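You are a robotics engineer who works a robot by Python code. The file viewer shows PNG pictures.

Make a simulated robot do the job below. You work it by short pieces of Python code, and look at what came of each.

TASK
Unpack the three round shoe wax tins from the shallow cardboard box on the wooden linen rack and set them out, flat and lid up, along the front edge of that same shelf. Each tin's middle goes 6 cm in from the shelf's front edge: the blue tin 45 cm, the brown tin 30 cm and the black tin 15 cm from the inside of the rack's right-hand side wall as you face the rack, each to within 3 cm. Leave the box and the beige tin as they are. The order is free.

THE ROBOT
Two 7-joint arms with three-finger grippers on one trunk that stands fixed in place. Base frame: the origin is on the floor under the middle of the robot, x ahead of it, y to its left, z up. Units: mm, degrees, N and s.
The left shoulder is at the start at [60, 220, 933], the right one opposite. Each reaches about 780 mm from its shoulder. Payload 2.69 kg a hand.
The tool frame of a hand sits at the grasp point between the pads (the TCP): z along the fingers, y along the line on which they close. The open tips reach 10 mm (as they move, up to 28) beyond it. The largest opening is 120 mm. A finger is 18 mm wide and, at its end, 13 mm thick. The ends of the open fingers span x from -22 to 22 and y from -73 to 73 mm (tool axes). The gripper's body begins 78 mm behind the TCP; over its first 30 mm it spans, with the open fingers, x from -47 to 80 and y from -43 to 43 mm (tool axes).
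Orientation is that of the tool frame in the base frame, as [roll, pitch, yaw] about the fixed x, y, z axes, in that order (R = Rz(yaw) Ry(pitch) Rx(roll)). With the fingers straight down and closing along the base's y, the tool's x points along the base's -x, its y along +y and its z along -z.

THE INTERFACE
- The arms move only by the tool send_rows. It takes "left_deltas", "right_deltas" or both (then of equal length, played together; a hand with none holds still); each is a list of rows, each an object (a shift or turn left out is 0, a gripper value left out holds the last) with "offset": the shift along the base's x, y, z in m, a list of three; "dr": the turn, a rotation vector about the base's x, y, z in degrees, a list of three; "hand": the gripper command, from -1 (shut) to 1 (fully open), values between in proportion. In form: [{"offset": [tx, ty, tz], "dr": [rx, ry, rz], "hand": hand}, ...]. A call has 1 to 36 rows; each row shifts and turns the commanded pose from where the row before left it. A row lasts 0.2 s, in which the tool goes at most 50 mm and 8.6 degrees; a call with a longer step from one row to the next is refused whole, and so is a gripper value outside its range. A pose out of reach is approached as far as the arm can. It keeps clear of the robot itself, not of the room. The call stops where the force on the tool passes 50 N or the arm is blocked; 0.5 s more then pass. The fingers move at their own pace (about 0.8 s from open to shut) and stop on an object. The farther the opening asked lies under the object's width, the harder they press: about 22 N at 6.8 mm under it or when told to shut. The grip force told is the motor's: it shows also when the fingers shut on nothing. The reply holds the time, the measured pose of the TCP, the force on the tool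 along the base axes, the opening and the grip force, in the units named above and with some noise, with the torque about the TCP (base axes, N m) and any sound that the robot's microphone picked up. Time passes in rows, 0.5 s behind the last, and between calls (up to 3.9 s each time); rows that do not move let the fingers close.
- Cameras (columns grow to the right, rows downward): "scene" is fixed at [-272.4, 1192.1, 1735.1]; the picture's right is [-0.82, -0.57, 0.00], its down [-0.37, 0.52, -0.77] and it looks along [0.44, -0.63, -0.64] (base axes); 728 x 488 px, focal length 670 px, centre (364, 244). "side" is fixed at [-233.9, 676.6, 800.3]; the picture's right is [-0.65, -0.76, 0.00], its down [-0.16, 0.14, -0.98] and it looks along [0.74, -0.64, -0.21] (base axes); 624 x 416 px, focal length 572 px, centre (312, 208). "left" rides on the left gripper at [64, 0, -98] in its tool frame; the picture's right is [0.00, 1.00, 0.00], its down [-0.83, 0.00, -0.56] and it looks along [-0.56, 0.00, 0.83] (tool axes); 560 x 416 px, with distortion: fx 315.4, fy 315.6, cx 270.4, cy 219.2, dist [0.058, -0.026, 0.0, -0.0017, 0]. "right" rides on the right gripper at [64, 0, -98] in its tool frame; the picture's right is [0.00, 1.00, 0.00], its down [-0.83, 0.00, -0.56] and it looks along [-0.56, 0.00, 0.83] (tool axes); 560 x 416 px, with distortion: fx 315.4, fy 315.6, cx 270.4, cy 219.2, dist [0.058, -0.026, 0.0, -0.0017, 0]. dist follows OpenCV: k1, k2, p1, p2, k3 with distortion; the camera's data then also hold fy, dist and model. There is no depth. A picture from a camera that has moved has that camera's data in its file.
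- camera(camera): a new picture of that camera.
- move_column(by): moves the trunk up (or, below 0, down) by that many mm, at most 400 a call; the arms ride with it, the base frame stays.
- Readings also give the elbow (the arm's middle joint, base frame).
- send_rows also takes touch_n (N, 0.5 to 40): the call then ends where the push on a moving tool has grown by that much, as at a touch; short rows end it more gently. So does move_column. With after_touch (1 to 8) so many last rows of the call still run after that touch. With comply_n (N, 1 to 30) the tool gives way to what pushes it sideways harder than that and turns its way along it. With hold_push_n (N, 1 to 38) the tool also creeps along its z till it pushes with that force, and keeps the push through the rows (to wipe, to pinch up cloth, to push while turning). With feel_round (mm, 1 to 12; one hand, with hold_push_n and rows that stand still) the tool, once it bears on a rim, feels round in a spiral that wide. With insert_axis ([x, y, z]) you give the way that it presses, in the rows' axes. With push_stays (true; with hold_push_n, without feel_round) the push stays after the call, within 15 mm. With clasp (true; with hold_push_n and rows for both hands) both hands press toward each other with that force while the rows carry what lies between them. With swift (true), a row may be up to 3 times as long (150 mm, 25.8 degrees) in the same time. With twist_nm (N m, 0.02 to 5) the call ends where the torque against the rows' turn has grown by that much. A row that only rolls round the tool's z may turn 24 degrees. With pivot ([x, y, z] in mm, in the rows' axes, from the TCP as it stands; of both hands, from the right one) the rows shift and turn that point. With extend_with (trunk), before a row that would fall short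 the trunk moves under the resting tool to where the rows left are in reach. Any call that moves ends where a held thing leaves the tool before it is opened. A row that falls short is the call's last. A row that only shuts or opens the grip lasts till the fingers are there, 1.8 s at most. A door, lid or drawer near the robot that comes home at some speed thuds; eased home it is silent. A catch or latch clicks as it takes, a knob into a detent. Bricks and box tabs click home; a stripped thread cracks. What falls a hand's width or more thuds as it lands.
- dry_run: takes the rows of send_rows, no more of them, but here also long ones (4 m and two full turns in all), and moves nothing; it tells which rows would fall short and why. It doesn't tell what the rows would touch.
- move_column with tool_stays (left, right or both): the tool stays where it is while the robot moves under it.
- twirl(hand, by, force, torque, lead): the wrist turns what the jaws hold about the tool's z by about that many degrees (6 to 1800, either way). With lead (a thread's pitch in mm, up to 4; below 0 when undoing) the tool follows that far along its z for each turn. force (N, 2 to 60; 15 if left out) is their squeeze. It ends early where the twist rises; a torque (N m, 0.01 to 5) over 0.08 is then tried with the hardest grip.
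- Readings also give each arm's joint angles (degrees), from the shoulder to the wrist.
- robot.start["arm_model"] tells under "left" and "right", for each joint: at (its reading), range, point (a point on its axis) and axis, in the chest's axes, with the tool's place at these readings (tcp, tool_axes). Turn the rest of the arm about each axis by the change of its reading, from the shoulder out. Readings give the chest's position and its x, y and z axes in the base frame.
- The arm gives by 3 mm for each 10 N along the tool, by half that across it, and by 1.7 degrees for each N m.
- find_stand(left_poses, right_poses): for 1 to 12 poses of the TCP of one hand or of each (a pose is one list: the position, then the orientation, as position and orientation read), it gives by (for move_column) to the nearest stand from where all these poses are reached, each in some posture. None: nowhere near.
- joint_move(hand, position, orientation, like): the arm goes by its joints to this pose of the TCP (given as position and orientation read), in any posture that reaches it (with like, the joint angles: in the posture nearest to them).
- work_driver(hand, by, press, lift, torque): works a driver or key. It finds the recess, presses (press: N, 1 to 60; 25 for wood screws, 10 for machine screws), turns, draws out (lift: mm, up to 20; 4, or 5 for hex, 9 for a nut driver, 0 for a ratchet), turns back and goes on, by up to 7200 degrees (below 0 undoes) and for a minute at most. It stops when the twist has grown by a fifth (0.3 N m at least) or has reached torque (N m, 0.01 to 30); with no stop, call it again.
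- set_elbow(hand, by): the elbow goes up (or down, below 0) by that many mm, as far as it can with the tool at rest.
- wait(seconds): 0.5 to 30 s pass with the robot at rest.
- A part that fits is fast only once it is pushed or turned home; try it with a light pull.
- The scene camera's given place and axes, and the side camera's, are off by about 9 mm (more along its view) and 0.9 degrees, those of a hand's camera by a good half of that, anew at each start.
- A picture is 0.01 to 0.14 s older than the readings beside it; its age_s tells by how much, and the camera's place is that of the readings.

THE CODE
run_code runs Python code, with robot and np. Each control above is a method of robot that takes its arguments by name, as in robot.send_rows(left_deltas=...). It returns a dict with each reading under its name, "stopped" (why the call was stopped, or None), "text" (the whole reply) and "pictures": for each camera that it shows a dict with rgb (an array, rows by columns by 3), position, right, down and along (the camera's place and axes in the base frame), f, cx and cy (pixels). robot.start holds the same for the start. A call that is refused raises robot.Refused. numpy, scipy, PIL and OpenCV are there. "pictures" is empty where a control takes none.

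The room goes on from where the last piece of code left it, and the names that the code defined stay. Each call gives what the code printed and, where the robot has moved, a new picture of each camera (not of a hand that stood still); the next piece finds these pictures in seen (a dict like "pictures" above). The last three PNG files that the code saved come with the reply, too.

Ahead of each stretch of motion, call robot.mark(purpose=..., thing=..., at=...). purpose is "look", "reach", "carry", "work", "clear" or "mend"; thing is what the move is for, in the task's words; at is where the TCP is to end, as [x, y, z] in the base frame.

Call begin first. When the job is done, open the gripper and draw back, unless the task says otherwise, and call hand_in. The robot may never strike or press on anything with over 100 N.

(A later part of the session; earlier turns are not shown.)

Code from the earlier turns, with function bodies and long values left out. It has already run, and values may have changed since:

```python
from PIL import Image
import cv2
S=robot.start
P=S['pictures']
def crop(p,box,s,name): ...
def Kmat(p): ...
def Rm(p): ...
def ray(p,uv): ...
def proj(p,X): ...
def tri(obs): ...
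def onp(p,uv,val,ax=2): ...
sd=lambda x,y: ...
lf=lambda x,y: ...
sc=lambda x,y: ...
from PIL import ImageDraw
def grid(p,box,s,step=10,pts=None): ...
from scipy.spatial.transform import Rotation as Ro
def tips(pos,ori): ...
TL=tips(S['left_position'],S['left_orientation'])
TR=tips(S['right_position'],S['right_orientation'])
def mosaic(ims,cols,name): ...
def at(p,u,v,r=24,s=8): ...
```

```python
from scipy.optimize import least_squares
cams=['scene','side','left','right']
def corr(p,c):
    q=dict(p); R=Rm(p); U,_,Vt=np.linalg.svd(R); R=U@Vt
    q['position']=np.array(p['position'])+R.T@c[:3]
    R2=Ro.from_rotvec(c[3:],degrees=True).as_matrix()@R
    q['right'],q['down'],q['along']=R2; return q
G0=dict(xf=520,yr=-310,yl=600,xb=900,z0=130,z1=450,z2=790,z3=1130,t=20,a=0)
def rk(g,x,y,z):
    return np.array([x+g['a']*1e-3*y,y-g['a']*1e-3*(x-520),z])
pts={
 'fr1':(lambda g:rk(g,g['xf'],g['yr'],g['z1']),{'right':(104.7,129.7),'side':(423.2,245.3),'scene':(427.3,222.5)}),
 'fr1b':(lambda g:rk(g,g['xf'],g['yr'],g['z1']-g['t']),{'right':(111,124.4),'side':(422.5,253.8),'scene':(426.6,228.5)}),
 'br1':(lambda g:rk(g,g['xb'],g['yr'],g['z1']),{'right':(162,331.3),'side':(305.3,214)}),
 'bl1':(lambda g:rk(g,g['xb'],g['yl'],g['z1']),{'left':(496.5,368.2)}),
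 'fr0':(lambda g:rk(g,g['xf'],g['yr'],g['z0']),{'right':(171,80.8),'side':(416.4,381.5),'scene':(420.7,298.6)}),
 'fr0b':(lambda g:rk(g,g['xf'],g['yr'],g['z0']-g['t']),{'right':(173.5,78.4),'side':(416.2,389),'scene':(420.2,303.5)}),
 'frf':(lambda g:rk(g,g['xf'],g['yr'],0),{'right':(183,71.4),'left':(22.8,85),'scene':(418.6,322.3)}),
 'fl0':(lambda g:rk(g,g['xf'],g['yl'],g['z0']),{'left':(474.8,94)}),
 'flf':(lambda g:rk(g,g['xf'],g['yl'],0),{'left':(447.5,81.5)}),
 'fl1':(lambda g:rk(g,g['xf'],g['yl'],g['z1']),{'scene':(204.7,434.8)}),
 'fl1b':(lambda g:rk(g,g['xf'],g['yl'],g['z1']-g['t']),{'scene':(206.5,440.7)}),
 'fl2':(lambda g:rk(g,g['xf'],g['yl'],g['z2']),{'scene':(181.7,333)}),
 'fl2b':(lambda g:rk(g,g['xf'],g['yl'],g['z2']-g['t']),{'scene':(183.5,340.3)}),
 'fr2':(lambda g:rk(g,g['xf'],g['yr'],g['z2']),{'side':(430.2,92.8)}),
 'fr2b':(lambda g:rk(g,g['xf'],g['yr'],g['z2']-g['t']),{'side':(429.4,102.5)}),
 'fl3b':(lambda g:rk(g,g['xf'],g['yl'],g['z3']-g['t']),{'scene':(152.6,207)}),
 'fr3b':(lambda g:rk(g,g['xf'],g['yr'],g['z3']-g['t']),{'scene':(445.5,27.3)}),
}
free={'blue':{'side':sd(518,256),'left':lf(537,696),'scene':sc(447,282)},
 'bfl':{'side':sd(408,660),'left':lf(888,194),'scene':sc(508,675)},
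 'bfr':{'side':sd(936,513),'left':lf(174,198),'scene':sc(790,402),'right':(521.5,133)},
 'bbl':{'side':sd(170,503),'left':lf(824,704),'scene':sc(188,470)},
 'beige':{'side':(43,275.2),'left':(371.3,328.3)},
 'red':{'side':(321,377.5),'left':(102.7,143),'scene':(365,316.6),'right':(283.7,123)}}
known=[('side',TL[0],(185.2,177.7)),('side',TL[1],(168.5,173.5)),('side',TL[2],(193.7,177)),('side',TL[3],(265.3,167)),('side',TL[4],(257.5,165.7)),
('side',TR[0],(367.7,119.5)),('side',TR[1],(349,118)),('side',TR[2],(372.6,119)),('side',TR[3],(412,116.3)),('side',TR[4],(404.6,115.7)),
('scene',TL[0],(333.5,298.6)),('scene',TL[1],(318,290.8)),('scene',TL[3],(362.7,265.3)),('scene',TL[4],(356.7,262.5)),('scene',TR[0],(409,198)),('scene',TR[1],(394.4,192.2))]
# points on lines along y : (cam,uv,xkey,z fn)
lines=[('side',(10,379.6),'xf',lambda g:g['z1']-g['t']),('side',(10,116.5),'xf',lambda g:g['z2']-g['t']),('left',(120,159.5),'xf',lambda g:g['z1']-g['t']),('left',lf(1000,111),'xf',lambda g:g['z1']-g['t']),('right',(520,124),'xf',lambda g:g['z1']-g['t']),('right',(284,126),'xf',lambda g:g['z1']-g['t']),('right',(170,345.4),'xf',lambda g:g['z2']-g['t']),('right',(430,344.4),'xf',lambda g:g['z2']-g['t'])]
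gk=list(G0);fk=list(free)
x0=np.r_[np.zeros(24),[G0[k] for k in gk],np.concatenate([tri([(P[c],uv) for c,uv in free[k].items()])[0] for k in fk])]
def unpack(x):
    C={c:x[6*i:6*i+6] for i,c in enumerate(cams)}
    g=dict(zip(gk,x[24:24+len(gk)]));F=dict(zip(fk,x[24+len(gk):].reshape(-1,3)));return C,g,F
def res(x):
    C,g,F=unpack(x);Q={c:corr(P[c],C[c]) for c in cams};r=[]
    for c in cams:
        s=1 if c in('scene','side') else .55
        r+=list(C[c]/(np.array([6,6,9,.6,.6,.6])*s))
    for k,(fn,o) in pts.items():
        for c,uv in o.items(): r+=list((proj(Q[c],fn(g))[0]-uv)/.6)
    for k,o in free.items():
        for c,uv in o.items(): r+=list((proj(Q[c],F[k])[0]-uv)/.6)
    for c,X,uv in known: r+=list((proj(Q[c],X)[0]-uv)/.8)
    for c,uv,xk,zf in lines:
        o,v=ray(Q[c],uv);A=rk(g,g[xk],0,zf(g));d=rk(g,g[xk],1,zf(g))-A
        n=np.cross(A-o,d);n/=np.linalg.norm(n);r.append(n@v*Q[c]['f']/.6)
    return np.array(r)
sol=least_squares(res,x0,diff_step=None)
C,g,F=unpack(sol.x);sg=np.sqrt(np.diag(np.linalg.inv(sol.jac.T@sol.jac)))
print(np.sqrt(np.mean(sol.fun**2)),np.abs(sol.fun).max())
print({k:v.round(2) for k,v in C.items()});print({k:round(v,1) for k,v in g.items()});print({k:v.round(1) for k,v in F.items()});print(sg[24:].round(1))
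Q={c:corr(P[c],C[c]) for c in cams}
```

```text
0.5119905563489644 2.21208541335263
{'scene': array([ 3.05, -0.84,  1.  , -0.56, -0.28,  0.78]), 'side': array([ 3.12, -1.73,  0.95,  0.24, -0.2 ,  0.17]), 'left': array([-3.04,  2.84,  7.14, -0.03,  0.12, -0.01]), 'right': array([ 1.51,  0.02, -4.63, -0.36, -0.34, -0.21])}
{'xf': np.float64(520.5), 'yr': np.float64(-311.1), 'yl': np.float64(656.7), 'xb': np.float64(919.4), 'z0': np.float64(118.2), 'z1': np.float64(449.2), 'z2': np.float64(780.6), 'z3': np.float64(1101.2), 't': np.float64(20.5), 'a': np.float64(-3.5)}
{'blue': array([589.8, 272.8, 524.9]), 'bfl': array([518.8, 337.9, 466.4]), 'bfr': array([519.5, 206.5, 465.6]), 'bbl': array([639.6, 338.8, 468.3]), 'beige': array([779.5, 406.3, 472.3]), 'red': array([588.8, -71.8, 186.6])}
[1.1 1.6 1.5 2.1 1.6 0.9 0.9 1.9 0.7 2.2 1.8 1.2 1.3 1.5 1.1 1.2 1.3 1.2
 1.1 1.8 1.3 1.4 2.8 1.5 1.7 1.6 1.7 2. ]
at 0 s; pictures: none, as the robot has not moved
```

```python
def circ(c,r,n=48):
    a=np.linspace(0,2*np.pi,n,endpoint=False);return np.c_[c[0]+r*np.cos(a),c[1]+r*np.sin(a),np.full(n,c[2])]
def dots(p,box,s,X):
    im=grid(p,box,s);d=ImageDraw.Draw(im)
    for u,v in proj(p,X):
        x=(u-box[0]+.5)*s;y=(v-box[1]+.5)*s;d.ellipse([x-1.5,y-1.5,x+1.5,y+1.5],fill='lime')
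    return im
X=np.r_[circ([589.8,272.8,524.5],37),circ([579,272,500],37),circ([579,272,451],37)]
mosaic([dots(Q['side'],(130,240,210,320),7,X),dots(Q['left'],(235,175,347,287),5,X),dots(Q['scene'],(262,283,318,339),10,X),dots(Q['right'],(490,140,560,220),7,X)],2,'a.png')
R0=np.diag([-1.,1,-1])
def Rt(tilt,yaw=0): return Ro.from_euler('z',yaw,degrees=True).as_matrix()@Ro.from_euler('y',-tilt,degrees=True).as_matrix()@R0
def eul(R): return Ro.from_matrix(R).as_euler('xyz',degrees=True).tolist()
for yaw in (0,-20,-30,-45):
    poses=[[581,273,535]+eul(Rt(30)),[571,272,486]+eul(Rt(30)),[572,139,484]+eul(Rt(30)),[572,-11,484]+eul(Rt(30,yaw/2)),[572,-158,484]+eul(Rt(30,yaw))]
    print(yaw,robot.find_stand(left_poses=poses)['text'])
print(robot.dry_run(left_deltas=[{'offset':[.09,.017,-.11],'dr':[0,-30,0]},{'offset':[.067,0,-.048]},{'offset':[-.01,-.134,-.05]},{'offset':[0,-.15,0]},{'offset':[0,-.15,0],'dr':[0,0,-30]}],right_deltas=[{'offset':[-.1,-.28,0]},{},{},{},{}])['text'])
```

```text
0 by: None
-20 by: None
-30 by: None
-45 by: None
left hand would fall short: row 5 (row 5: joint 2 at its end (1 is at the shoulder); short by 54.0 mm and 11.0 degrees; no clear posture reaches the last pose from here; with extend_with the robot looks for a place from which the rows are in reach)
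at 0 s; pictures: scene, side, a.png
```

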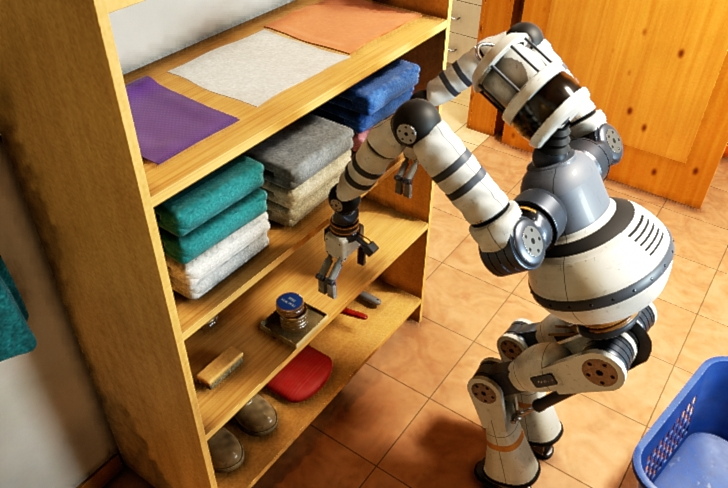

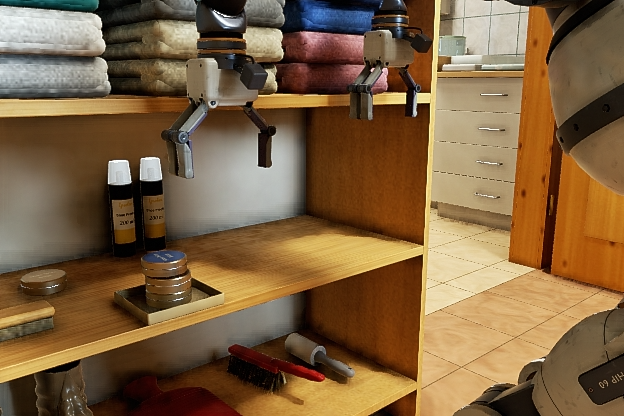

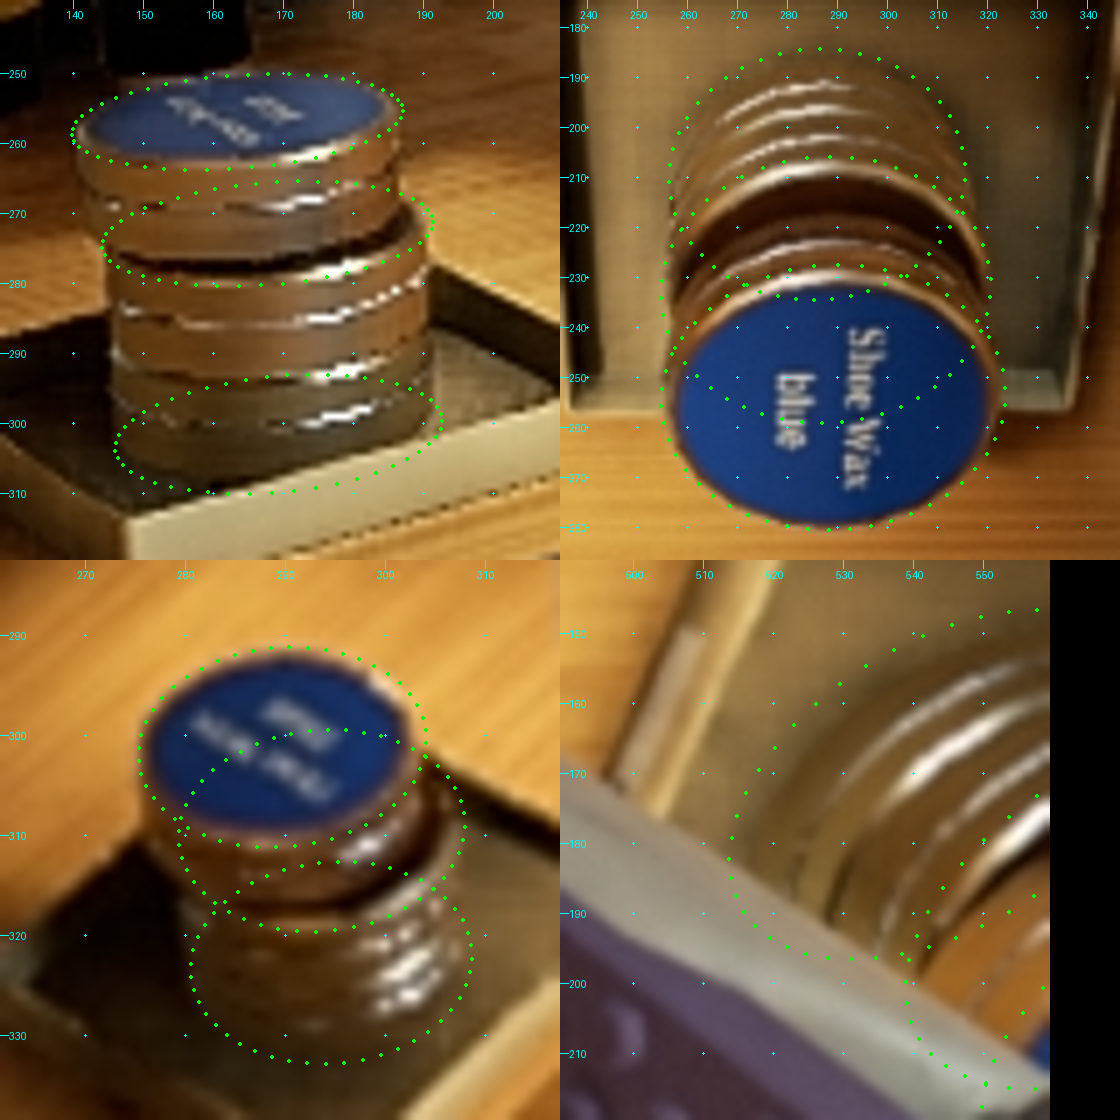

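```python
for y in (-11,-80,-120,-140,-160):
    out=[]
    for tilt in (20,30,45):
        for yaw in (0,-30,-60):
            out.append((tilt,yaw,robot.find_stand(left_poses=[[572,y,484]+eul(Rt(tilt,yaw))])['by']))
    print('L',y,out)
for y in (272,200,139,60,-11):
    out=[]
    for tilt in (20,30,45):
        for yaw in (0,30,60):
            out.append((tilt,yaw,robot.find_stand(right_poses=[[572,y,484]+eul(Rt(tilt,yaw))])['by']))
    print('R',y,out)
```

```text
L -11 [(20, 0, -300.0), (20, -30, -200.0), (20, -60, -300.0), (30, 0, -200.0), (30, -30, -200.0), (30, -60, -200.0), (45, 0, -200.0), (45, -30, -100.0), (45, -60, -200.0)]
L -80 [(20, 0, None), (20, -30, None), (20, -60, -200.0), (30, 0, None), (30, -30, None), (30, -60, -200.0), (45, 0, None), (45, -30, -200.0), (45, -60, -200.0)]
L -120 [(20, 0, None), (20, -30, None), (20, -60, None), (30, 0, None), (30, -30, None), (30, -60, -100.0), (45, 0, None), (45, -30, None), (45, -60, -200.0)]
L -140 [(20, 0, None), (20, -30, None), (20, -60, None), (30, 0, None), (30, -30, None), (30, -60, None), (45, 0, None), (45, -30, None), (45, -60, -200.0)]
L -160 [(20, 0, None), (20, -30, None), (20, -60, None), (30, 0, None), (30, -30, None), (30, -60, None), (45, 0, None), (45, -30, None), (45, -60, None)]
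R 272 [(20, 0, None), (20, 30, None), (20, 60, None), (30, 0, None), (30, 30, None), (30, 60, None), (45, 0, None), (45, 30, None), (45, 60, None)]
R 200 [(20, 0, None), (20, 30, None), (20, 60, None), (30, 0, None), (30, 30, None), (30, 60, -200.0), (45, 0, None), (45, 30, None), (45, 60, -200.0)]
R 139 [(20, 0, -300.0), (20, 30, -300.0), (20, 60, -300.0), (30, 0, -300.0), (30, 30, -300.0), (30, 60, -300.0), (45, 0, -300.0), (45, 30, -200.0), (45, 60, -300.0)]
R 60 [(20, 0, -300.0), (20, 30, -300.0), (20, 60, -300.0), (30, 0, -300.0), (30, 30, -200.0), (30, 60, -300.0), (45, 0, -200.0), (45, 30, -200.0), (45, 60, -200.0)]
R -11 [(20, 0, -200.0), (20, 30, -200.0), (20, 60, -300.0), (30, 0, -200.0), (30, 30, -200.0), (30, 60, -200.0), (45, 0, -100.0), (45, 30, -100.0), (45, 60, -200.0)]
at 0 s; pictures: scene, side
```

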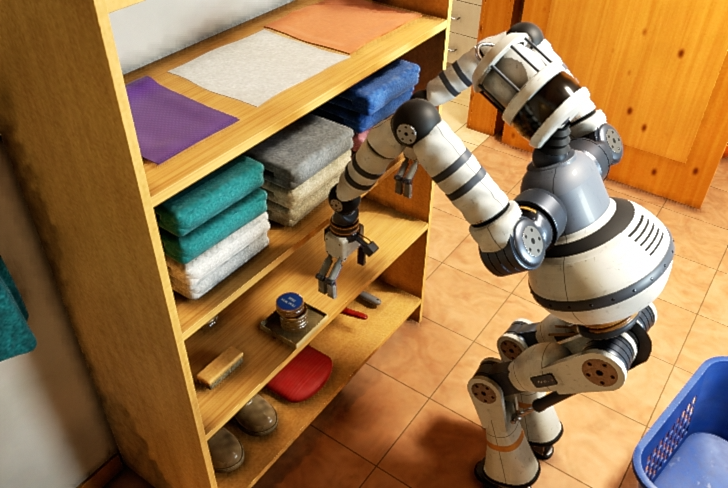

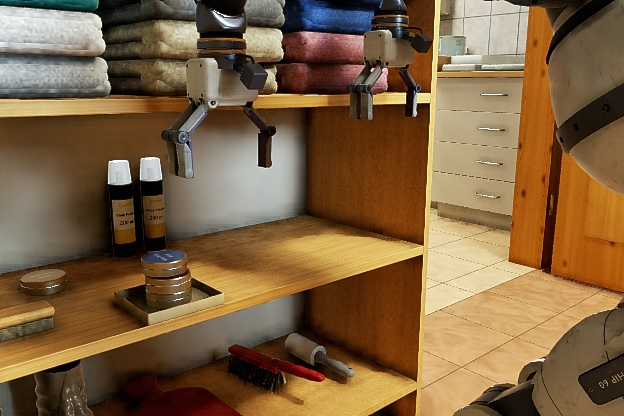

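```python
def Rof(o): return Ro.from_euler('xyz',o,degrees=True).as_matrix()
def longrows(p0,Rs,wps):
    rows=[];p=np.array(p0,float);R=Rs
    for q,Rq in wps:
        q=np.array(q,float);rows.append({'offset':((q-p)/1000).tolist(),'dr':Ro.from_matrix(Rq@R.T).as_rotvec(degrees=True).tolist()});p=q;R=Rq
    return rows
for tilt in (30,38,45):
  for yaw in (-30,-45,-60):
    w=[([514,273,584],Rt(tilt)),([571,272,486],Rt(tilt)),([560,272,530],Rt(tilt)),([560,50,530],Rt(tilt,yaw/2)),([572,-80,520],Rt(tilt,yaw)),([574,-155,484],Rt(tilt,yaw))]
    r=robot.dry_run(left_deltas=longrows(S['left_position'],Rof(S['left_orientation']),w),right_deltas=[{'offset':[-.1,-.28,-.03]}]+[{}]*5)
    print(tilt,yaw,r['text'])
print(r.keys())
for y in (-11,139,272):
  for x in (600,650,700,750,800,850):
    print(x,y,robot.find_stand(left_poses=[[x,y,484]+eul(Rt(30))])['by'],end='; ')
  print()
```

```text
30 -30 left hand would fall short: row 6 (row 6: joint 2 at its end (1 is at the shoulder); short by 37.0 mm and 0.0 degrees; no clear posture reaches the last pose from here; with extend_with the robot looks for a place from which the rows are in reach)
30 -45 left hand would fall short: row 6 (row 6: joint 2 at its end (1 is at the shoulder); short by 39.0 mm and 0.0 degrees; no clear posture reaches the last pose from here; with extend_with the robot looks for a place from which the rows are in reach)
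30 -60 left hand would fall short: row 6 (row 6: the arm is stretched; short by 57.0 mm and 0.0 degrees; no clear posture reaches the last pose from here; with extend_with the robot looks for a place from which the rows are in reach)
38 -30 left hand would fall short: row 6 (row 6: joint 2 at its end (1 is at the shoulder); short by 17.0 mm and 0.0 degrees; no clear posture reaches the last pose from here; with extend_with the robot looks for a place from which the rows are in reach)
38 -45 left hand would fall short: row 6 (row 6: joint 2 at its end (1 is at the shoulder); short by 18.0 mm and 0.0 degrees; no clear posture reaches the last pose from here; with extend_with the robot looks for a place from which the rows are in reach)
38 -60 left hand would fall short: row 6 (row 6: the arm is stretched; short by 37.0 mm and 0.0 degrees; no clear posture reaches the last pose from here; with extend_with the robot looks for a place from which the rows are in reach)
45 -30 left hand would fall short: row 6 (row 6: joint 2 at its end (1 is at the shoulder); short by 6.0 mm and 0.0 degrees; no clear posture reaches the last pose from here; with extend_with the robot looks for a place from which the rows are in reach)
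45 -45 left hand would fall short: row 6 (row 6: joint 2 at its end (1 is at the shoulder); short by 4.0 mm and 0.0 degrees; no clear posture reaches the last pose from here; with extend_with the robot looks for a place from which the rows are in reach)
45 -60 left hand would fall short: row 6 (row 6: the arm is stretched; short by 26.0 mm and 0.0 degrees; no clear posture reaches the last pose from here; with extend_with the robot looks for a place from which the rows are in reach)
dict_keys(['stopped', 'text', 'left hand would fall short', 'pictures'])
600 -11 -200.0; 650 -11 -300.0; 700 -11 -300.0; 750 -11 None; 800 -11 None; 850 -11 None; 
600 139 -100.0; 650 139 -200.0; 700 139 -300.0; 750 139 -300.0; 800 139 None; 850 139 None; 
600 272 -100.0; 650 272 -200.0; 700 272 -300.0; 750 272 -300.0; 800 272 None; 850 272 None;
at 0 s; pictures: scene, side
```

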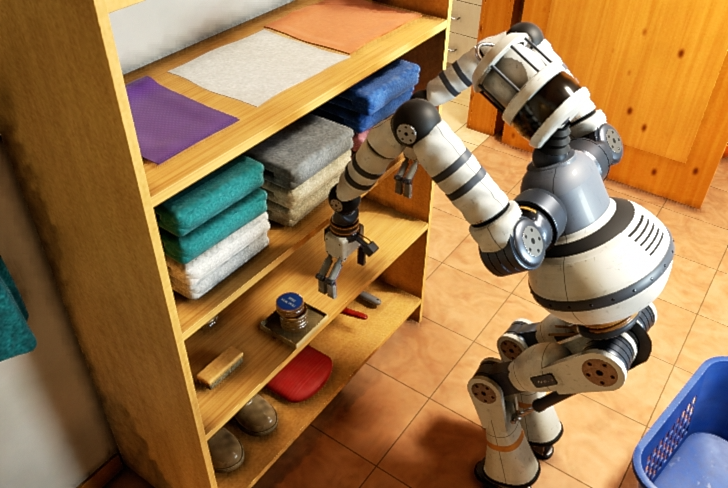

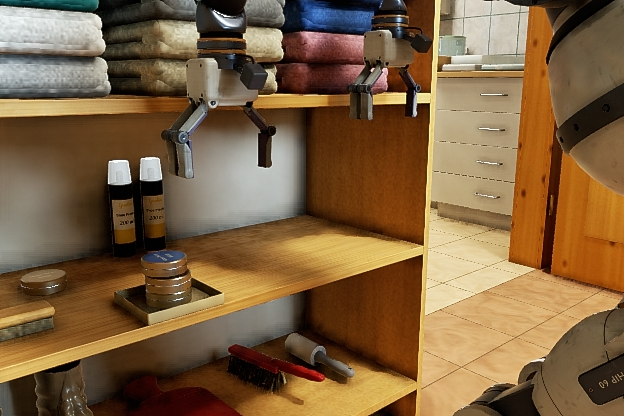

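```python
from scipy.spatial.transform import Slerp
from scipy.ndimage import gaussian_filter1d
last=S
def pose(h): return np.array(last[h+'_position'],float),Rof(last[h+'_orientation'])
def show(r):
    global last
    last=r
    print('stopped',r['stopped'])
    for k in r:
        if k not in('text','pictures','stopped') and (not k.startswith('right') or k=='right_position'): print(' ',k,r[k])
def path(h,wps,n,op=None,oprange=(0,1),smooth=0,start=None):
    p,R=start or pose(h)
    Ps=np.array([p]+[w[0] for w in wps],float);Rs=Ro.from_matrix([R]+[w[1] for w in wps])
    seg=np.maximum(np.linalg.norm(np.diff(Ps,axis=0),axis=1),1e-3)
    s=np.r_[0,np.cumsum(seg)]
    u=np.linspace(0,s[-1],800);D=np.c_[[np.interp(u,s,Ps[:,i]) for i in range(3)]].T
    if smooth:
        E=np.r_[2*D[0]-D[:0:-1],D,2*D[-1]-D[-2::-1]]
        D=gaussian_filter1d(E,smooth/(u[1]-u[0]),axis=0)[799:1599]
    t=np.linspace(0,1,n+1);f=(1-np.cos(np.pi*t))/2*s[-1];f=np.clip(f,0,s[-1])
    X=np.c_[[np.interp(f,u,D[:,i]) for i in range(3)]].T;RR=Slerp(s,Rs)(f)
    rows=[];o0=last[h+'_opening']
    for i in range(n):
        row={'offset':((X[i+1]-X[i])/1000).tolist(),'dr':(RR[i+1]*RR[i].inv()).as_rotvec(degrees=True).tolist()}
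        if op is not None and t[i+1]>=oprange[0]: row['hand']=op/60-1
        rows.append(row)
    path.X=X
    assert max(np.linalg.norm(r['offset']) for r in rows)<.05 and max(np.linalg.norm(r['dr']) for r in rows)<8.6
    return rows
print('door',onp(Q['scene'],(470,135),0),onp(Q['scene'],(700,205),0))
L=path('left',[([480,273,702],Rt(30))],13,op=92)
Rr=path('right',[([330,-390,750],Rt(0))],13)
d=robot.dry_run(left_deltas=L,right_deltas=Rr);print(d['text'])
if 'would fall short: row' not in d['text']:
    robot.mark(purpose='reach',thing='blue tin',at=[581,273,535])
    show(robot.send_rows(left_deltas=L,right_deltas=Rr))
    if not last['stopped']: show(robot.move_column(by=-155))
```

```text
door [ 1008.3 -1603.1     0. ] [ -113.7 -1670.      0. ]
every row is in reach
stopped None
  t 3.1
  left_position [479.9, 273.1, 702.2]
  left_orientation [179.9, 29.7, 179.7]
  left_ft_force [0.8, 0.6, -0.2]
  left_wrist_torque [0.03, -0.01, 0.03]
  left_opening 92.1
  left_gripper_force 0.1
  left_joint angles [166.2, -13.2, -20.4, 122.5, 121.3, -27.6, -118.0]
  left_elbow [277.9, 161.3, 1119.2]
  right_position [330.7, -389.6, 751.0]
  left joints allow a turn about the tool's z of [60.0, -310.0]
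  trunk travel left (down, up) [-305.0, 133.0]
  chest position [42.7, -0.5, 942.8]
  chest axes [[0.8648, 0.0, -0.5021], [0.0, 1.0, 0.0], [0.5021, -0.0001, 0.8648]]
stopped None
  t 5.7
  left_position [479.9, 271.9, 525.8]
  left_orientation [-179.7, 27.0, 179.9]
  left_ft_force [-0.2, -0.1, 0.0]
  left_wrist_torque [0.04, -0.02, 0.02]
  left_opening 92.1
  left_gripper_force 0.1
  left_joint angles [169.2, -23.5, -28.7, 127.0, 122.1, -40.1, -112.6]
  left_elbow [317.8, 118.6, 933.8]
  right_position [331.0, -390.4, 594.9]
  trunk travel left (down, up) [-151.0, 287.0]
  chest position [75.0, 0.9, 793.0]
  chest axes [[0.7626, 0.0, -0.6469], [0.0, 1.0, 0.0], [0.6469, 0.0, 0.7626]]
at 6 s; pictures: scene, right, left, side
```

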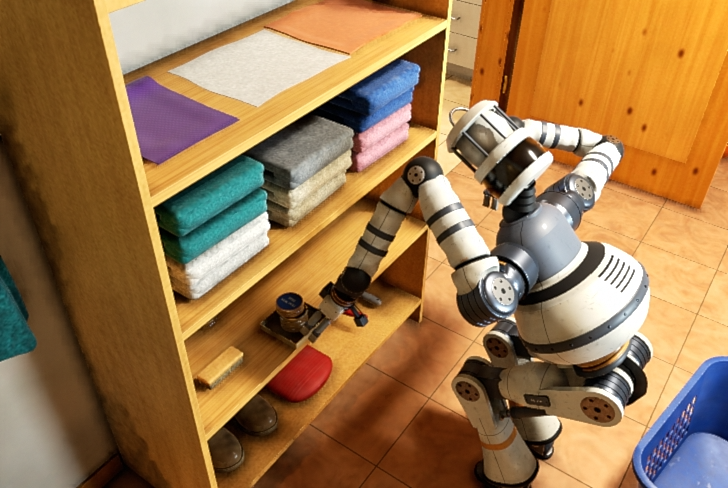

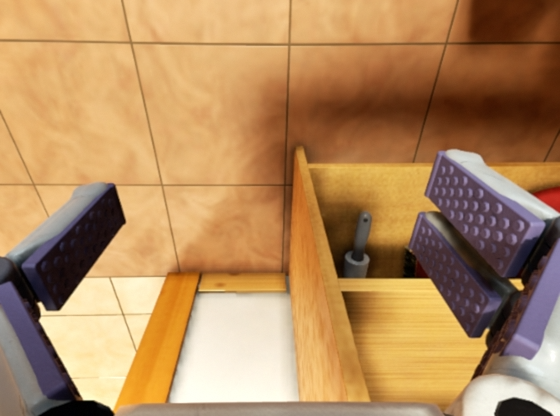

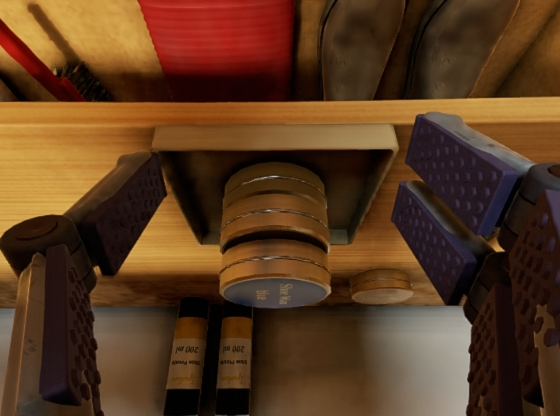

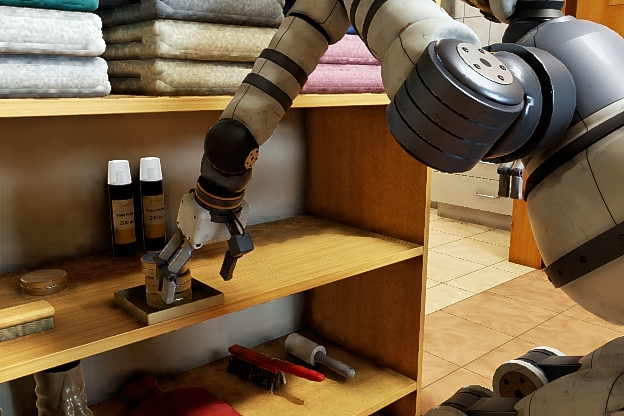

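```python
P1=dict(seen);S1=last
q={c:corr(P1[c],C[c]) for c in cams}
X=np.r_[circ([589.8,272.8,524.5],35.5),circ([579.5,272,500.5],35.5),circ([579.5,272,452.5],35.5)]
p,R=pose('left')
def tipsL(p,R,op,Lr):
    h=op/2
    A=np.array([[22,h+13,Lr],[-22,h+13,Lr],[22,h,Lr],[4,h,Lr],[-4,h,Lr],[-22,h,Lr],[9,-h,Lr],[-9,-h,Lr],[9,-h-13,Lr]]);return p+A@R.T
T=tipsL(p,R,92,21)
dots(q['left'],(110,90,470,330),3,np.r_[X,T,[F['bfl'],F['bfr'],F['bbl']]]).save('a.png')
dots(q['side'],(130,220,260,330),8,T).save('b.png')
dots(Q['left'],(60,100,520,260),3,tipsL(np.array(S['left_position']),Rof(S['left_orientation']),120,10)).save('c.png')
w=[([581,273,535],Rt(30)),([560,273,550],Rt(30)),([560,139,550],Rt(30)),([572,139,484],Rt(30)),([550,139,550],Rt(30)),([550,272,550],Rt(30)),([571,272,511],Rt(30)),([560,272,540],Rt(30)),([560,-11,540],Rt(30,-15)),([572,-11,484],Rt(30,-15)),([560,-11,540],Rt(30,-15)),([550,272,530],Rt(30)),([571,272,487],Rt(30)),([560,272,530],Rt(30)),([572,-155,530],Rt(30,-35)),([574,-155,484],Rt(30,-35))]
print(robot.dry_run(left_deltas=longrows(p,R,w))['text'])
```

```text
left hand would fall short: row 3, 4, 5, 6, 9, 10, 11, 12, 15, 16 (row 3: joint 1, 2 at its end (1 is at the shoulder); short by 109.0 mm and 0.0 degrees; another posture of the arm reaches the last pose; with extend_with the robot looks for a place from which the rows are in reach)
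at 6 s; pictures: scene, side, a.png, b.png, c.png
```

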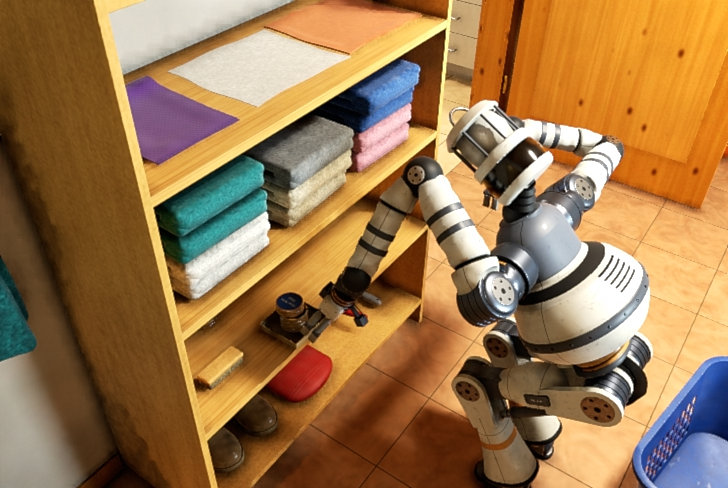

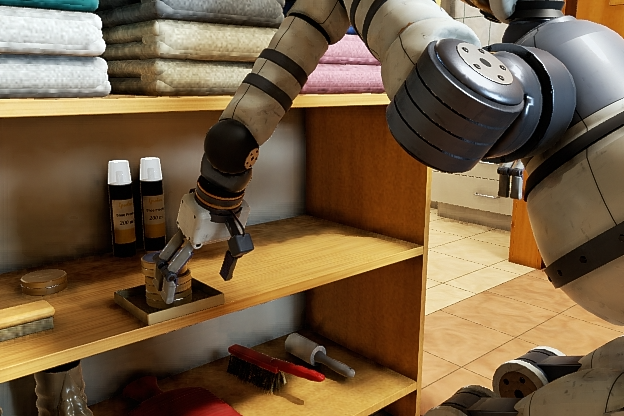

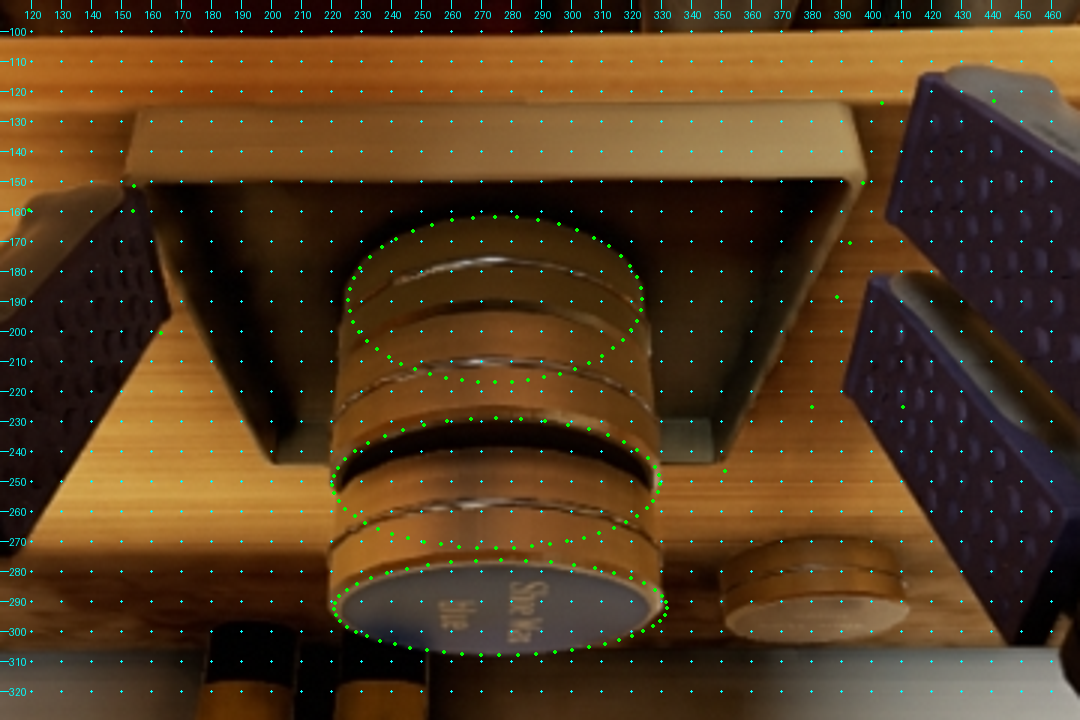

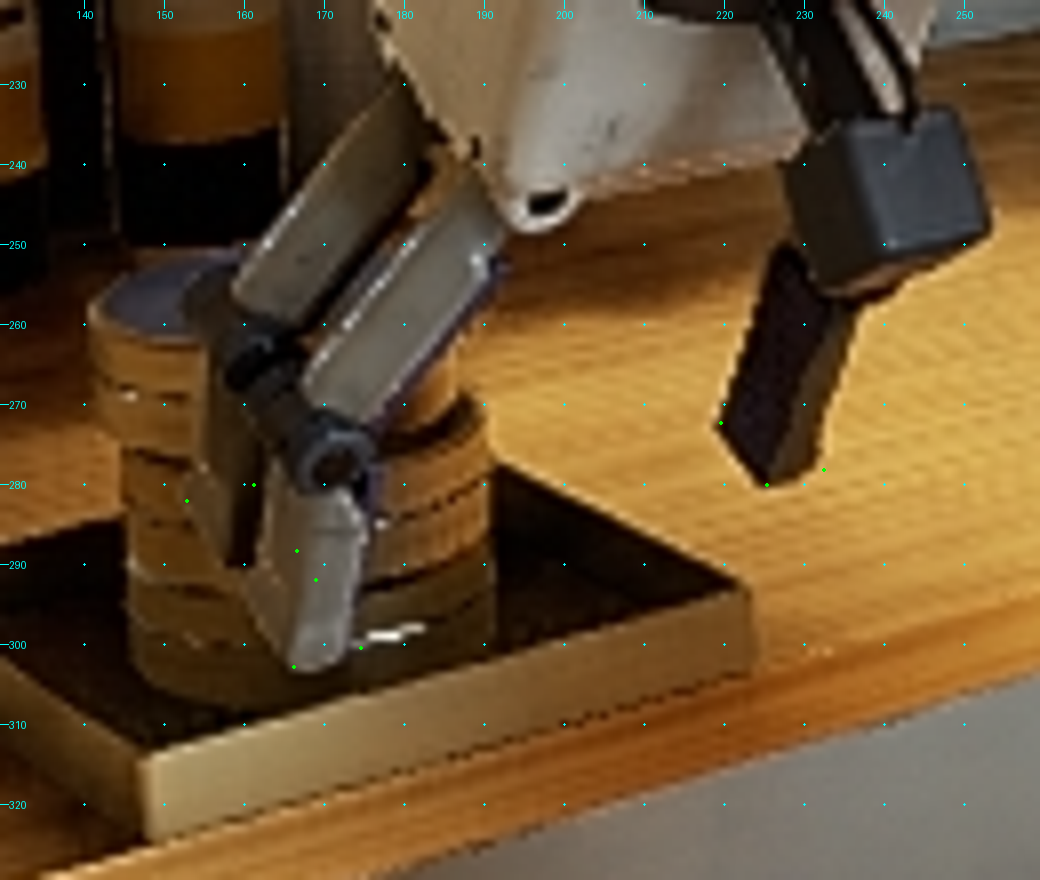

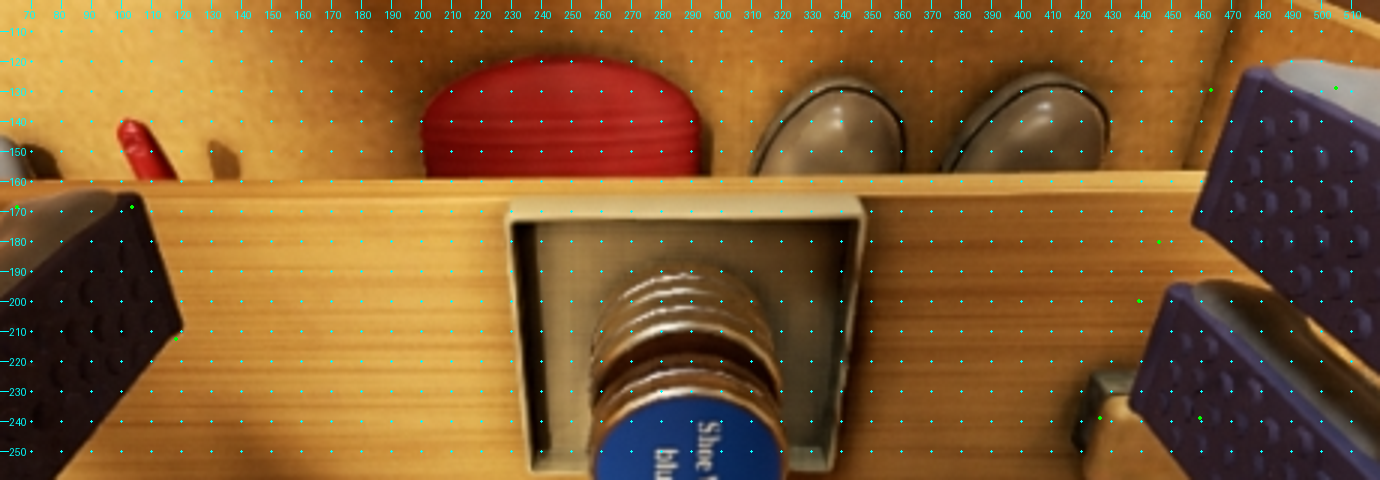

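```python
AM=S['arm_model']['left']
def fk(qd,ch):
    cp,cR=ch
    T=np.eye(4);pts=[]
    for i in range(7):
        a=np.array(AM['axis'][i]);pt=np.array(AM['point'][i])
        pts.append(T[:3,:3]@pt+T[:3,3])
        Rr=cv2.Rodrigues(a/np.linalg.norm(a)*np.radians(qd[i]-AM['at'][i]))[0]
        M=np.eye(4);M[:3,:3]=Rr;M[:3,3]=pt-Rr@pt;T=T@M
    p=T[:3,:3]@np.array(AM['tcp'])+T[:3,3];R=T[:3,:3]@np.array(AM['tool_axes']).T
    return cp+cR@p,cR@R,cp+np.array(pts)@cR.T
def chest(r): return np.array(r['chest position']),np.array(r['chest axes']).T
p_,R_,J=fk(last['left_joint angles'],chest(last));print(p_,eul(R_),J.round(0))
def chest_up(u):
    f=u/150;return np.array([75-32*f,0,793+u]),Ro.from_euler('y',40.3-10.1*f,degrees=True).as_matrix()
def fam(p,R,ch):
    W=np.array(p)-220.3*R[:,2];out=[];x=np.array([165,0,100.])
    for j3 in range(-40,101,10):
        s=least_squares(lambda x:fk([x[0],x[1],j3,x[2],0,0,0],ch)[2][5]-W,x);x=s.x
        Jp=fk([x[0],x[1],j3,x[2],0,0,0],ch)[2]
        f=Jp[5]-Jp[4];f/=np.linalg.norm(f)
        out.append(f"{j3}:({x[0]:.0f},{x[1]:.0f},{x[2]:.0f}|{np.degrees(np.arccos(f@R[:,2])):.0f}){'' if s.cost<1 and x[0]<170 and x[1]>-23 else 'X'}")
    return ' '.join(out)
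for u in (0,40,70):
    print('up',u)
    for p_,R_ in [([520,273,535],Rt(30)),([581,273,535],Rt(30)),([581,273,532],Rt(35)),([572,139,510],Rt(30)),([572,139,484],Rt(30)),([572,-11,484],Rt(30,-15)),([574,-156,484],Rt(30,-35))]:
        print(p_,fam(p_,R_,chest_up(u)))
```

```text
[480.87496532 273.8348816  525.03818851] [-179.79615283855387, 27.01515268375716, 179.84511200090182] [[ 90. 155. 780.]
 [ 90. 221. 780.]
 [153. 186. 830.]
 [318. 117. 932.]
 [357. 167. 867.]
 [381. 275. 721.]
 [406. 275. 672.]]
up 0
[520, 273, 535] -40:(161,-32,120|48)X -30:(168,-24,120|39)X -20:(173,-12,120|27)X -10:(177,2,120|16)X 0:(179,17,120|14)X 10:(177,31,120|24)X 20:(173,43,120|34)X 30:(168,51,120|42) 40:(161,57,120|49) 50:(154,60,120|54) 60:(146,63,120|58) 70:(138,65,120|62) 80:(129,66,120|65) 90:(121,66,120|68) 100:(112,66,120|71)
[581, 273, 535] -40:(158,-27,105|42)X -30:(164,-20,105|33) -20:(168,-11,105|22) -10:(171,0,105|10)X 0:(172,12,105|4)X 10:(171,23,105|15)X 20:(168,33,105|25) 30:(164,41,105|34) 40:(158,47,105|41) 50:(152,51,105|47) 60:(145,54,105|53) 70:(137,56,105|57) 80:(130,57,105|61) 90:(122,57,105|65) 100:(115,57,105|69)
[581, 273, 532] -40:(157,-29,108|44)X -30:(163,-21,108|35) -20:(168,-11,108|26) -10:(171,1,108|16)X 0:(172,13,108|12)X 10:(171,25,108|18)X 20:(168,35,108|27) 30:(163,43,108|34) 40:(157,49,108|41) 50:(150,53,108|46) 60:(143,56,108|51) 70:(135,58,108|55) 80:(128,59,108|59) 90:(120,59,108|62) 100:(112,59,108|65)
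[572, 139, 510] -40:(155,-52,104|40)X -30:(161,-47,104|33)X -20:(165,-39,104|25)X -10:(168,-30,104|16)X 0:(169,-19,104|6) 10:(168,-7,104|11) 20:(165,4,104|22) 30:(161,14,104|33) 40:(155,22,104|42) 50:(148,28,104|50) 60:(141,32,104|58) 70:(134,35,104|64) 80:(126,37,104|69) 90:(118,38,104|75) 100:(110,37,104|80)
[572, 139, 484] -40:(151,-51,103|37)X -30:(156,-45,103|31)X -20:(161,-38,103|24)X -10:(164,-29,103|15)X 0:(165,-18,103|9) 10:(164,-7,103|13) 20:(161,4,103|23) 30:(156,14,103|33) 40:(151,22,103|42) 50:(144,28,103|50) 60:(137,32,103|57) 70:(130,35,103|63) 80:(122,36,103|68) 90:(114,37,103|73) 100:(107,36,103|78)
[572, -11, 484] -40:(150,-63,89|36)X -30:(156,-59,89|31)X -20:(160,-54,89|25)X -10:(163,-47,89|18)X 0:(164,-39,89|9)X 10:(163,-29,89|2)X 20:(160,-19,89|13) 30:(156,-10,89|24) 40:(150,-2,89|34) 50:(144,4,89|43) 60:(137,9,89|51) 70:(130,12,89|59) 80:(122,14,89|65) 90:(115,15,89|72) 100:(107,14,89|77)
[574, -156, 484] -40:(268,-158,60|79)X -30:(264,-153,60|79)X -20:(261,-148,60|79)X -10:(259,-142,60|77)X 0:(258,-136,60|75)X 10:(259,-131,60|72)X 20:(261,-126,60|69)X 30:(264,-123,60|66)X 40:(268,-120,60|63)X 50:(272,-117,60|60)X 60:(278,-116,60|57)X 70:(283,-115,60|55)X 80:(289,-114,60|52)X 90:(295,-114,60|50)X 100:(301,-114,60|47)X
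up 40
[520, 273, 535] -40:(151,-31,116|48)X -30:(157,-23,116|39) -20:(162,-12,116|29) -10:(166,1,116|20) 0:(167,15,116|17) 10:(166,29,116|23) 20:(162,40,116|31) 30:(157,48,116|39) 40:(151,54,116|45) 50:(144,58,116|50) 60:(136,61,116|54) 70:(128,62,116|58) 80:(120,63,116|61) 90:(111,64,116|64) 100:(103,63,116|67)
[581, 273, 535] -40:(149,-26,100|40)X -30:(154,-19,100|32) -20:(158,-10,100|22) -10:(161,0,100|12) 0:(162,11,100|6) 10:(161,22,100|13) 20:(158,31,100|22) 30:(154,39,100|31) 40:(149,44,100|37) 50:(142,49,100|43) 60:(136,52,100|48) 70:(129,54,100|53) 80:(121,55,100|57) 90:(114,55,100|61) 100:(106,55,100|64)
[581, 273, 532] -40:(147,-27,104|42)X -30:(153,-20,104|35) -20:(157,-11,104|27) -10:(160,0,104|19) 0:(161,12,104|15) 10:(160,23,104|18) 20:(157,33,104|25) 30:(153,40,104|31) 40:(147,46,104|37) 50:(141,50,104|42) 60:(134,53,104|47) 70:(127,55,104|51) 80:(119,57,104|54) 90:(111,57,104|58) 100:(104,57,104|61)
[572, 139, 510] -40:(145,-49,99|35)X -30:(151,-43,99|29)X -20:(155,-36,99|22)X -10:(158,-27,99|14)X 0:(159,-17,99|8) 10:(158,-6,99|14) 20:(155,4,99|23) 30:(151,13,99|33) 40:(145,21,99|41) 50:(139,27,99|48) 60:(132,31,99|55) 70:(125,34,99|61) 80:(118,35,99|66) 90:(110,36,99|71) 100:(103,35,99|75)
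[572, 139, 484] -40:(141,-47,97|33)X -30:(146,-42,97|27)X -20:(150,-35,97|20)X -10:(153,-26,97|14)X 0:(154,-16,97|10) 10:(153,-6,97|16) 20:(150,4,97|24) 30:(146,13,97|33) 40:(141,20,97|41) 50:(135,26,97|48) 60:(128,30,97|54) 70:(121,33,97|59) 80:(114,34,97|64) 90:(107,35,97|69) 100:(99,34,97|73)
[572, -11, 484] -40:(140,-58,83|30)X -30:(145,-55,83|25)X -20:(149,-49,83|19)X -10:(151,-43,83|12)X 0:(152,-35,83|4)X 10:(151,-27,83|6)X 20:(149,-18,83|15) 30:(145,-10,83|25) 40:(140,-3,83|34) 50:(134,3,83|42) 60:(128,8,83|49) 70:(121,11,83|56) 80:(114,13,83|62) 90:(107,13,83|67) 100:(100,13,83|72)
[574, -156, 484] -40:(264,-158,51|70)X -30:(261,-154,51|71)X -20:(259,-149,51|70)X -10:(257,-144,51|69)X 0:(257,-139,51|67)X 10:(257,-135,51|65)X 20:(259,-131,51|63)X 30:(261,-128,51|60)X 40:(264,-125,51|57)X 50:(268,-123,51|54)X 60:(273,-121,51|52)X 70:(277,-120,51|49)X 80:(282,-119,51|47)X 90:(288,-119,51|44)X 100:(293,-119,51|41)X
up 70
[520, 273, 535] -40:(143,-30,112|47)X -30:(149,-22,112|39) -20:(154,-12,112|30) -10:(158,1,112|22) 0:(159,14,112|19) 10:(158,27,112|23) 20:(154,37,112|30) 30:(149,45,112|36) 40:(143,51,112|42) 50:(136,55,112|47) 60:(129,58,112|51) 70:(121,60,112|54) 80:(113,61,112|58) 90:(105,62,112|61) 100:(97,61,112|64)
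[581, 273, 535] -40:(141,-25,96|39)X -30:(147,-18,96|31) -20:(151,-9,96|22) -10:(153,0,96|13) 0:(154,10,96|7) 10:(153,20,96|12) 20:(151,29,96|20) 30:(147,36,96|28) 40:(141,42,96|34) 50:(136,46,96|40) 60:(129,49,96|45) 70:(122,51,96|49) 80:(115,53,96|53) 90:(108,53,96|57) 100:(101,53,96|61)
[581, 273, 532] -40:(140,-26,99|41)X -30:(145,-19,99|34) -20:(149,-10,99|27) -10:(152,0,99|20) 0:(153,11,99|17) 10:(152,21,99|18) 20:(149,31,99|24) 30:(145,38,99|29) 40:(140,44,99|35) 50:(134,48,99|39) 60:(127,51,99|44) 70:(120,53,99|47) 80:(113,54,99|51) 90:(105,55,99|54) 100:(98,54,99|57)
[572, 139, 510] -40:(138,-46,95|32)X -30:(143,-41,95|26)X -20:(147,-34,95|19)X -10:(150,-25,95|12)X 0:(150,-16,95|10) 10:(150,-6,95|15) 20:(147,4,95|23) 30:(143,13,95|32) 40:(138,20,95|40) 50:(132,25,95|47) 60:(125,29,95|53) 70:(119,32,95|58) 80:(111,33,95|63) 90:(104,34,95|67) 100:(97,33,95|72)
[572, 139, 484] -40:(134,-44,91|29)X -30:(138,-39,91|24)X -20:(142,-32,91|18)X -10:(145,-24,91|13)X 0:(146,-15,91|11) 10:(145,-5,91|16) 20:(142,4,91|24) 30:(138,12,91|32) 40:(134,19,91|39) 50:(128,24,91|45) 60:(122,28,91|51) 70:(115,31,91|56) 80:(108,32,91|61) 90:(101,33,91|65) 100:(94,32,91|69)
[572, -11, 484] -40:(132,-55,77|25)X -30:(136,-51,77|20)X -20:(140,-46,77|14)X -10:(142,-40,77|8)X 0:(143,-32,77|1)X 10:(142,-25,77|8)X 20:(140,-17,77|17) 30:(136,-10,77|25) 40:(132,-3,77|33) 50:(126,2,77|40) 60:(121,6,77|47) 70:(114,9,77|53) 80:(108,11,77|59) 90:(101,12,77|63) 100:(95,11,77|68)
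[574, -156, 484] -40:(263,-157,42|62)X -30:(261,-153,42|63)X -20:(259,-150,42|63)X -10:(258,-146,42|62)X 0:(257,-142,42|61)X 10:(258,-139,42|59)X 20:(259,-135,42|57)X 30:(261,-132,42|55)X 40:(263,-130,42|52)X 50:(266,-128,42|50)X 60:(270,-127,42|47)X 70:(274,-126,42|45)X 80:(278,-125,42|42)X 90:(282,-125,42|40)X 100:(286,-125,42|37)X
at 6 s; pictures: none, as the robot has not moved
```

```python
def dry(w,tag=''):
    p,R=pose('left');t=robot.dry_run(left_deltas=longrows(p,R,w))['text'];print(tag,t[:230]);return t
blue=lambda yw,z=541:[([540,273,533],Rt(30)),([581,273,535],Rt(30)),([581,273,z],Rt(30)),([578,235,z],Rt(30,yw/2)),([575,200,z-3],Rt(30,yw)),([573,170,515],Rt(30,yw)),([573,141,500],Rt(30,yw)),([573,141,484],Rt(30,yw))]
for yw in (0,-15,-30): dry(blue(yw),f'blue {yw}')
for tl in (20,23,25,27,30):
  for z in (490,520):
    dry([([573,272,510],Rt(tl)),([573,272,z],Rt(tl)),([573,200,z],Rt(tl)),([573,140,z],Rt(tl)),([573,100,z],Rt(tl)),([573,50,z],Rt(tl)),([573,-11,z],Rt(tl)),([573,-11,484],Rt(tl)),([573,-11,520],Rt(tl)),([573,272,520],Rt(tl)),([573,272,487],Rt(tl)),([573,272,520],Rt(tl)),([575,-157,520],Rt(tl,-30)),([575,-157,484],Rt(tl,-30))],f'{tl} {z}')
```

```text
blue 0 left hand would fall short: row 5 (row 5: joint 1, 2 at its end (1 is at the shoulder); short by 9.0 mm and 0.0 degrees; another posture of the arm reaches the last pose; with extend_with the robot looks for a place from which the
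blue -15 every row is in reach
blue -30 every row is in reach
20 490 left hand would fall short: row 13 (row 13: the arm would meet the robot's body; short by 20.0 mm and 1.0 degrees; the last pose is in reach with the trunk moved by -100.0 mm; with extend_with the robot looks for a place from whic
20 520 left hand would fall short: row 13 (row 13: the arm would meet the robot's body; short by 20.0 mm and 1.0 degrees; the last pose is in reach with the trunk moved by -100.0 mm; with extend_with the robot looks for a place from whic
23 490 left hand would fall short: row 13 (row 13: the arm would meet the robot's body; short by 9.0 mm and 1.0 degrees; another posture of the arm reaches the last pose; with extend_with the robot looks for a place from which the rows a
23 520 left hand would fall short: row 5 (row 5: joint 1, 2 at its end (1 is at the shoulder); short by 4.0 mm and 0.0 degrees; another posture of the arm reaches the last pose; with extend_with the robot looks for a place from which the
25 490 every row is in reach
25 520 left hand would fall short: row 5, 6 (row 5: joint 1, 2 at its end (1 is at the shoulder); short by 41.0 mm and 0.0 degrees; the last pose is in reach with the trunk moved by -50.0 mm; with extend_with the robot looks for a place 
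27 490 every row is in reach
27 520 left hand would fall short: row 4, 5, 6 (row 4: joint 1, 2 at its end (1 is at the shoulder); short by 10.0 mm and 0.0 degrees; the last pose is in reach with the trunk moved by -50.0 mm; with extend_with the robot looks for a pla
30 490 left hand would fall short: row 6, 7, 8, 9 (row 6: joint 2, 5 at its end (1 is at the shoulder); short by 52.0 mm and 1.0 degrees; the last pose is in reach with the trunk moved by -50.0 mm; with extend_with the robot looks for a 
30 520 left hand would fall short: row 4, 5, 6, 7, 8, 9 (row 4: joint 1, 2 at its end (1 is at the shoulder); short by 20.0 mm and 0.0 degrees; the last pose is in reach with the trunk moved by -50.0 mm; with extend_with the robot looks
at 6 s; pictures: scene, side
```

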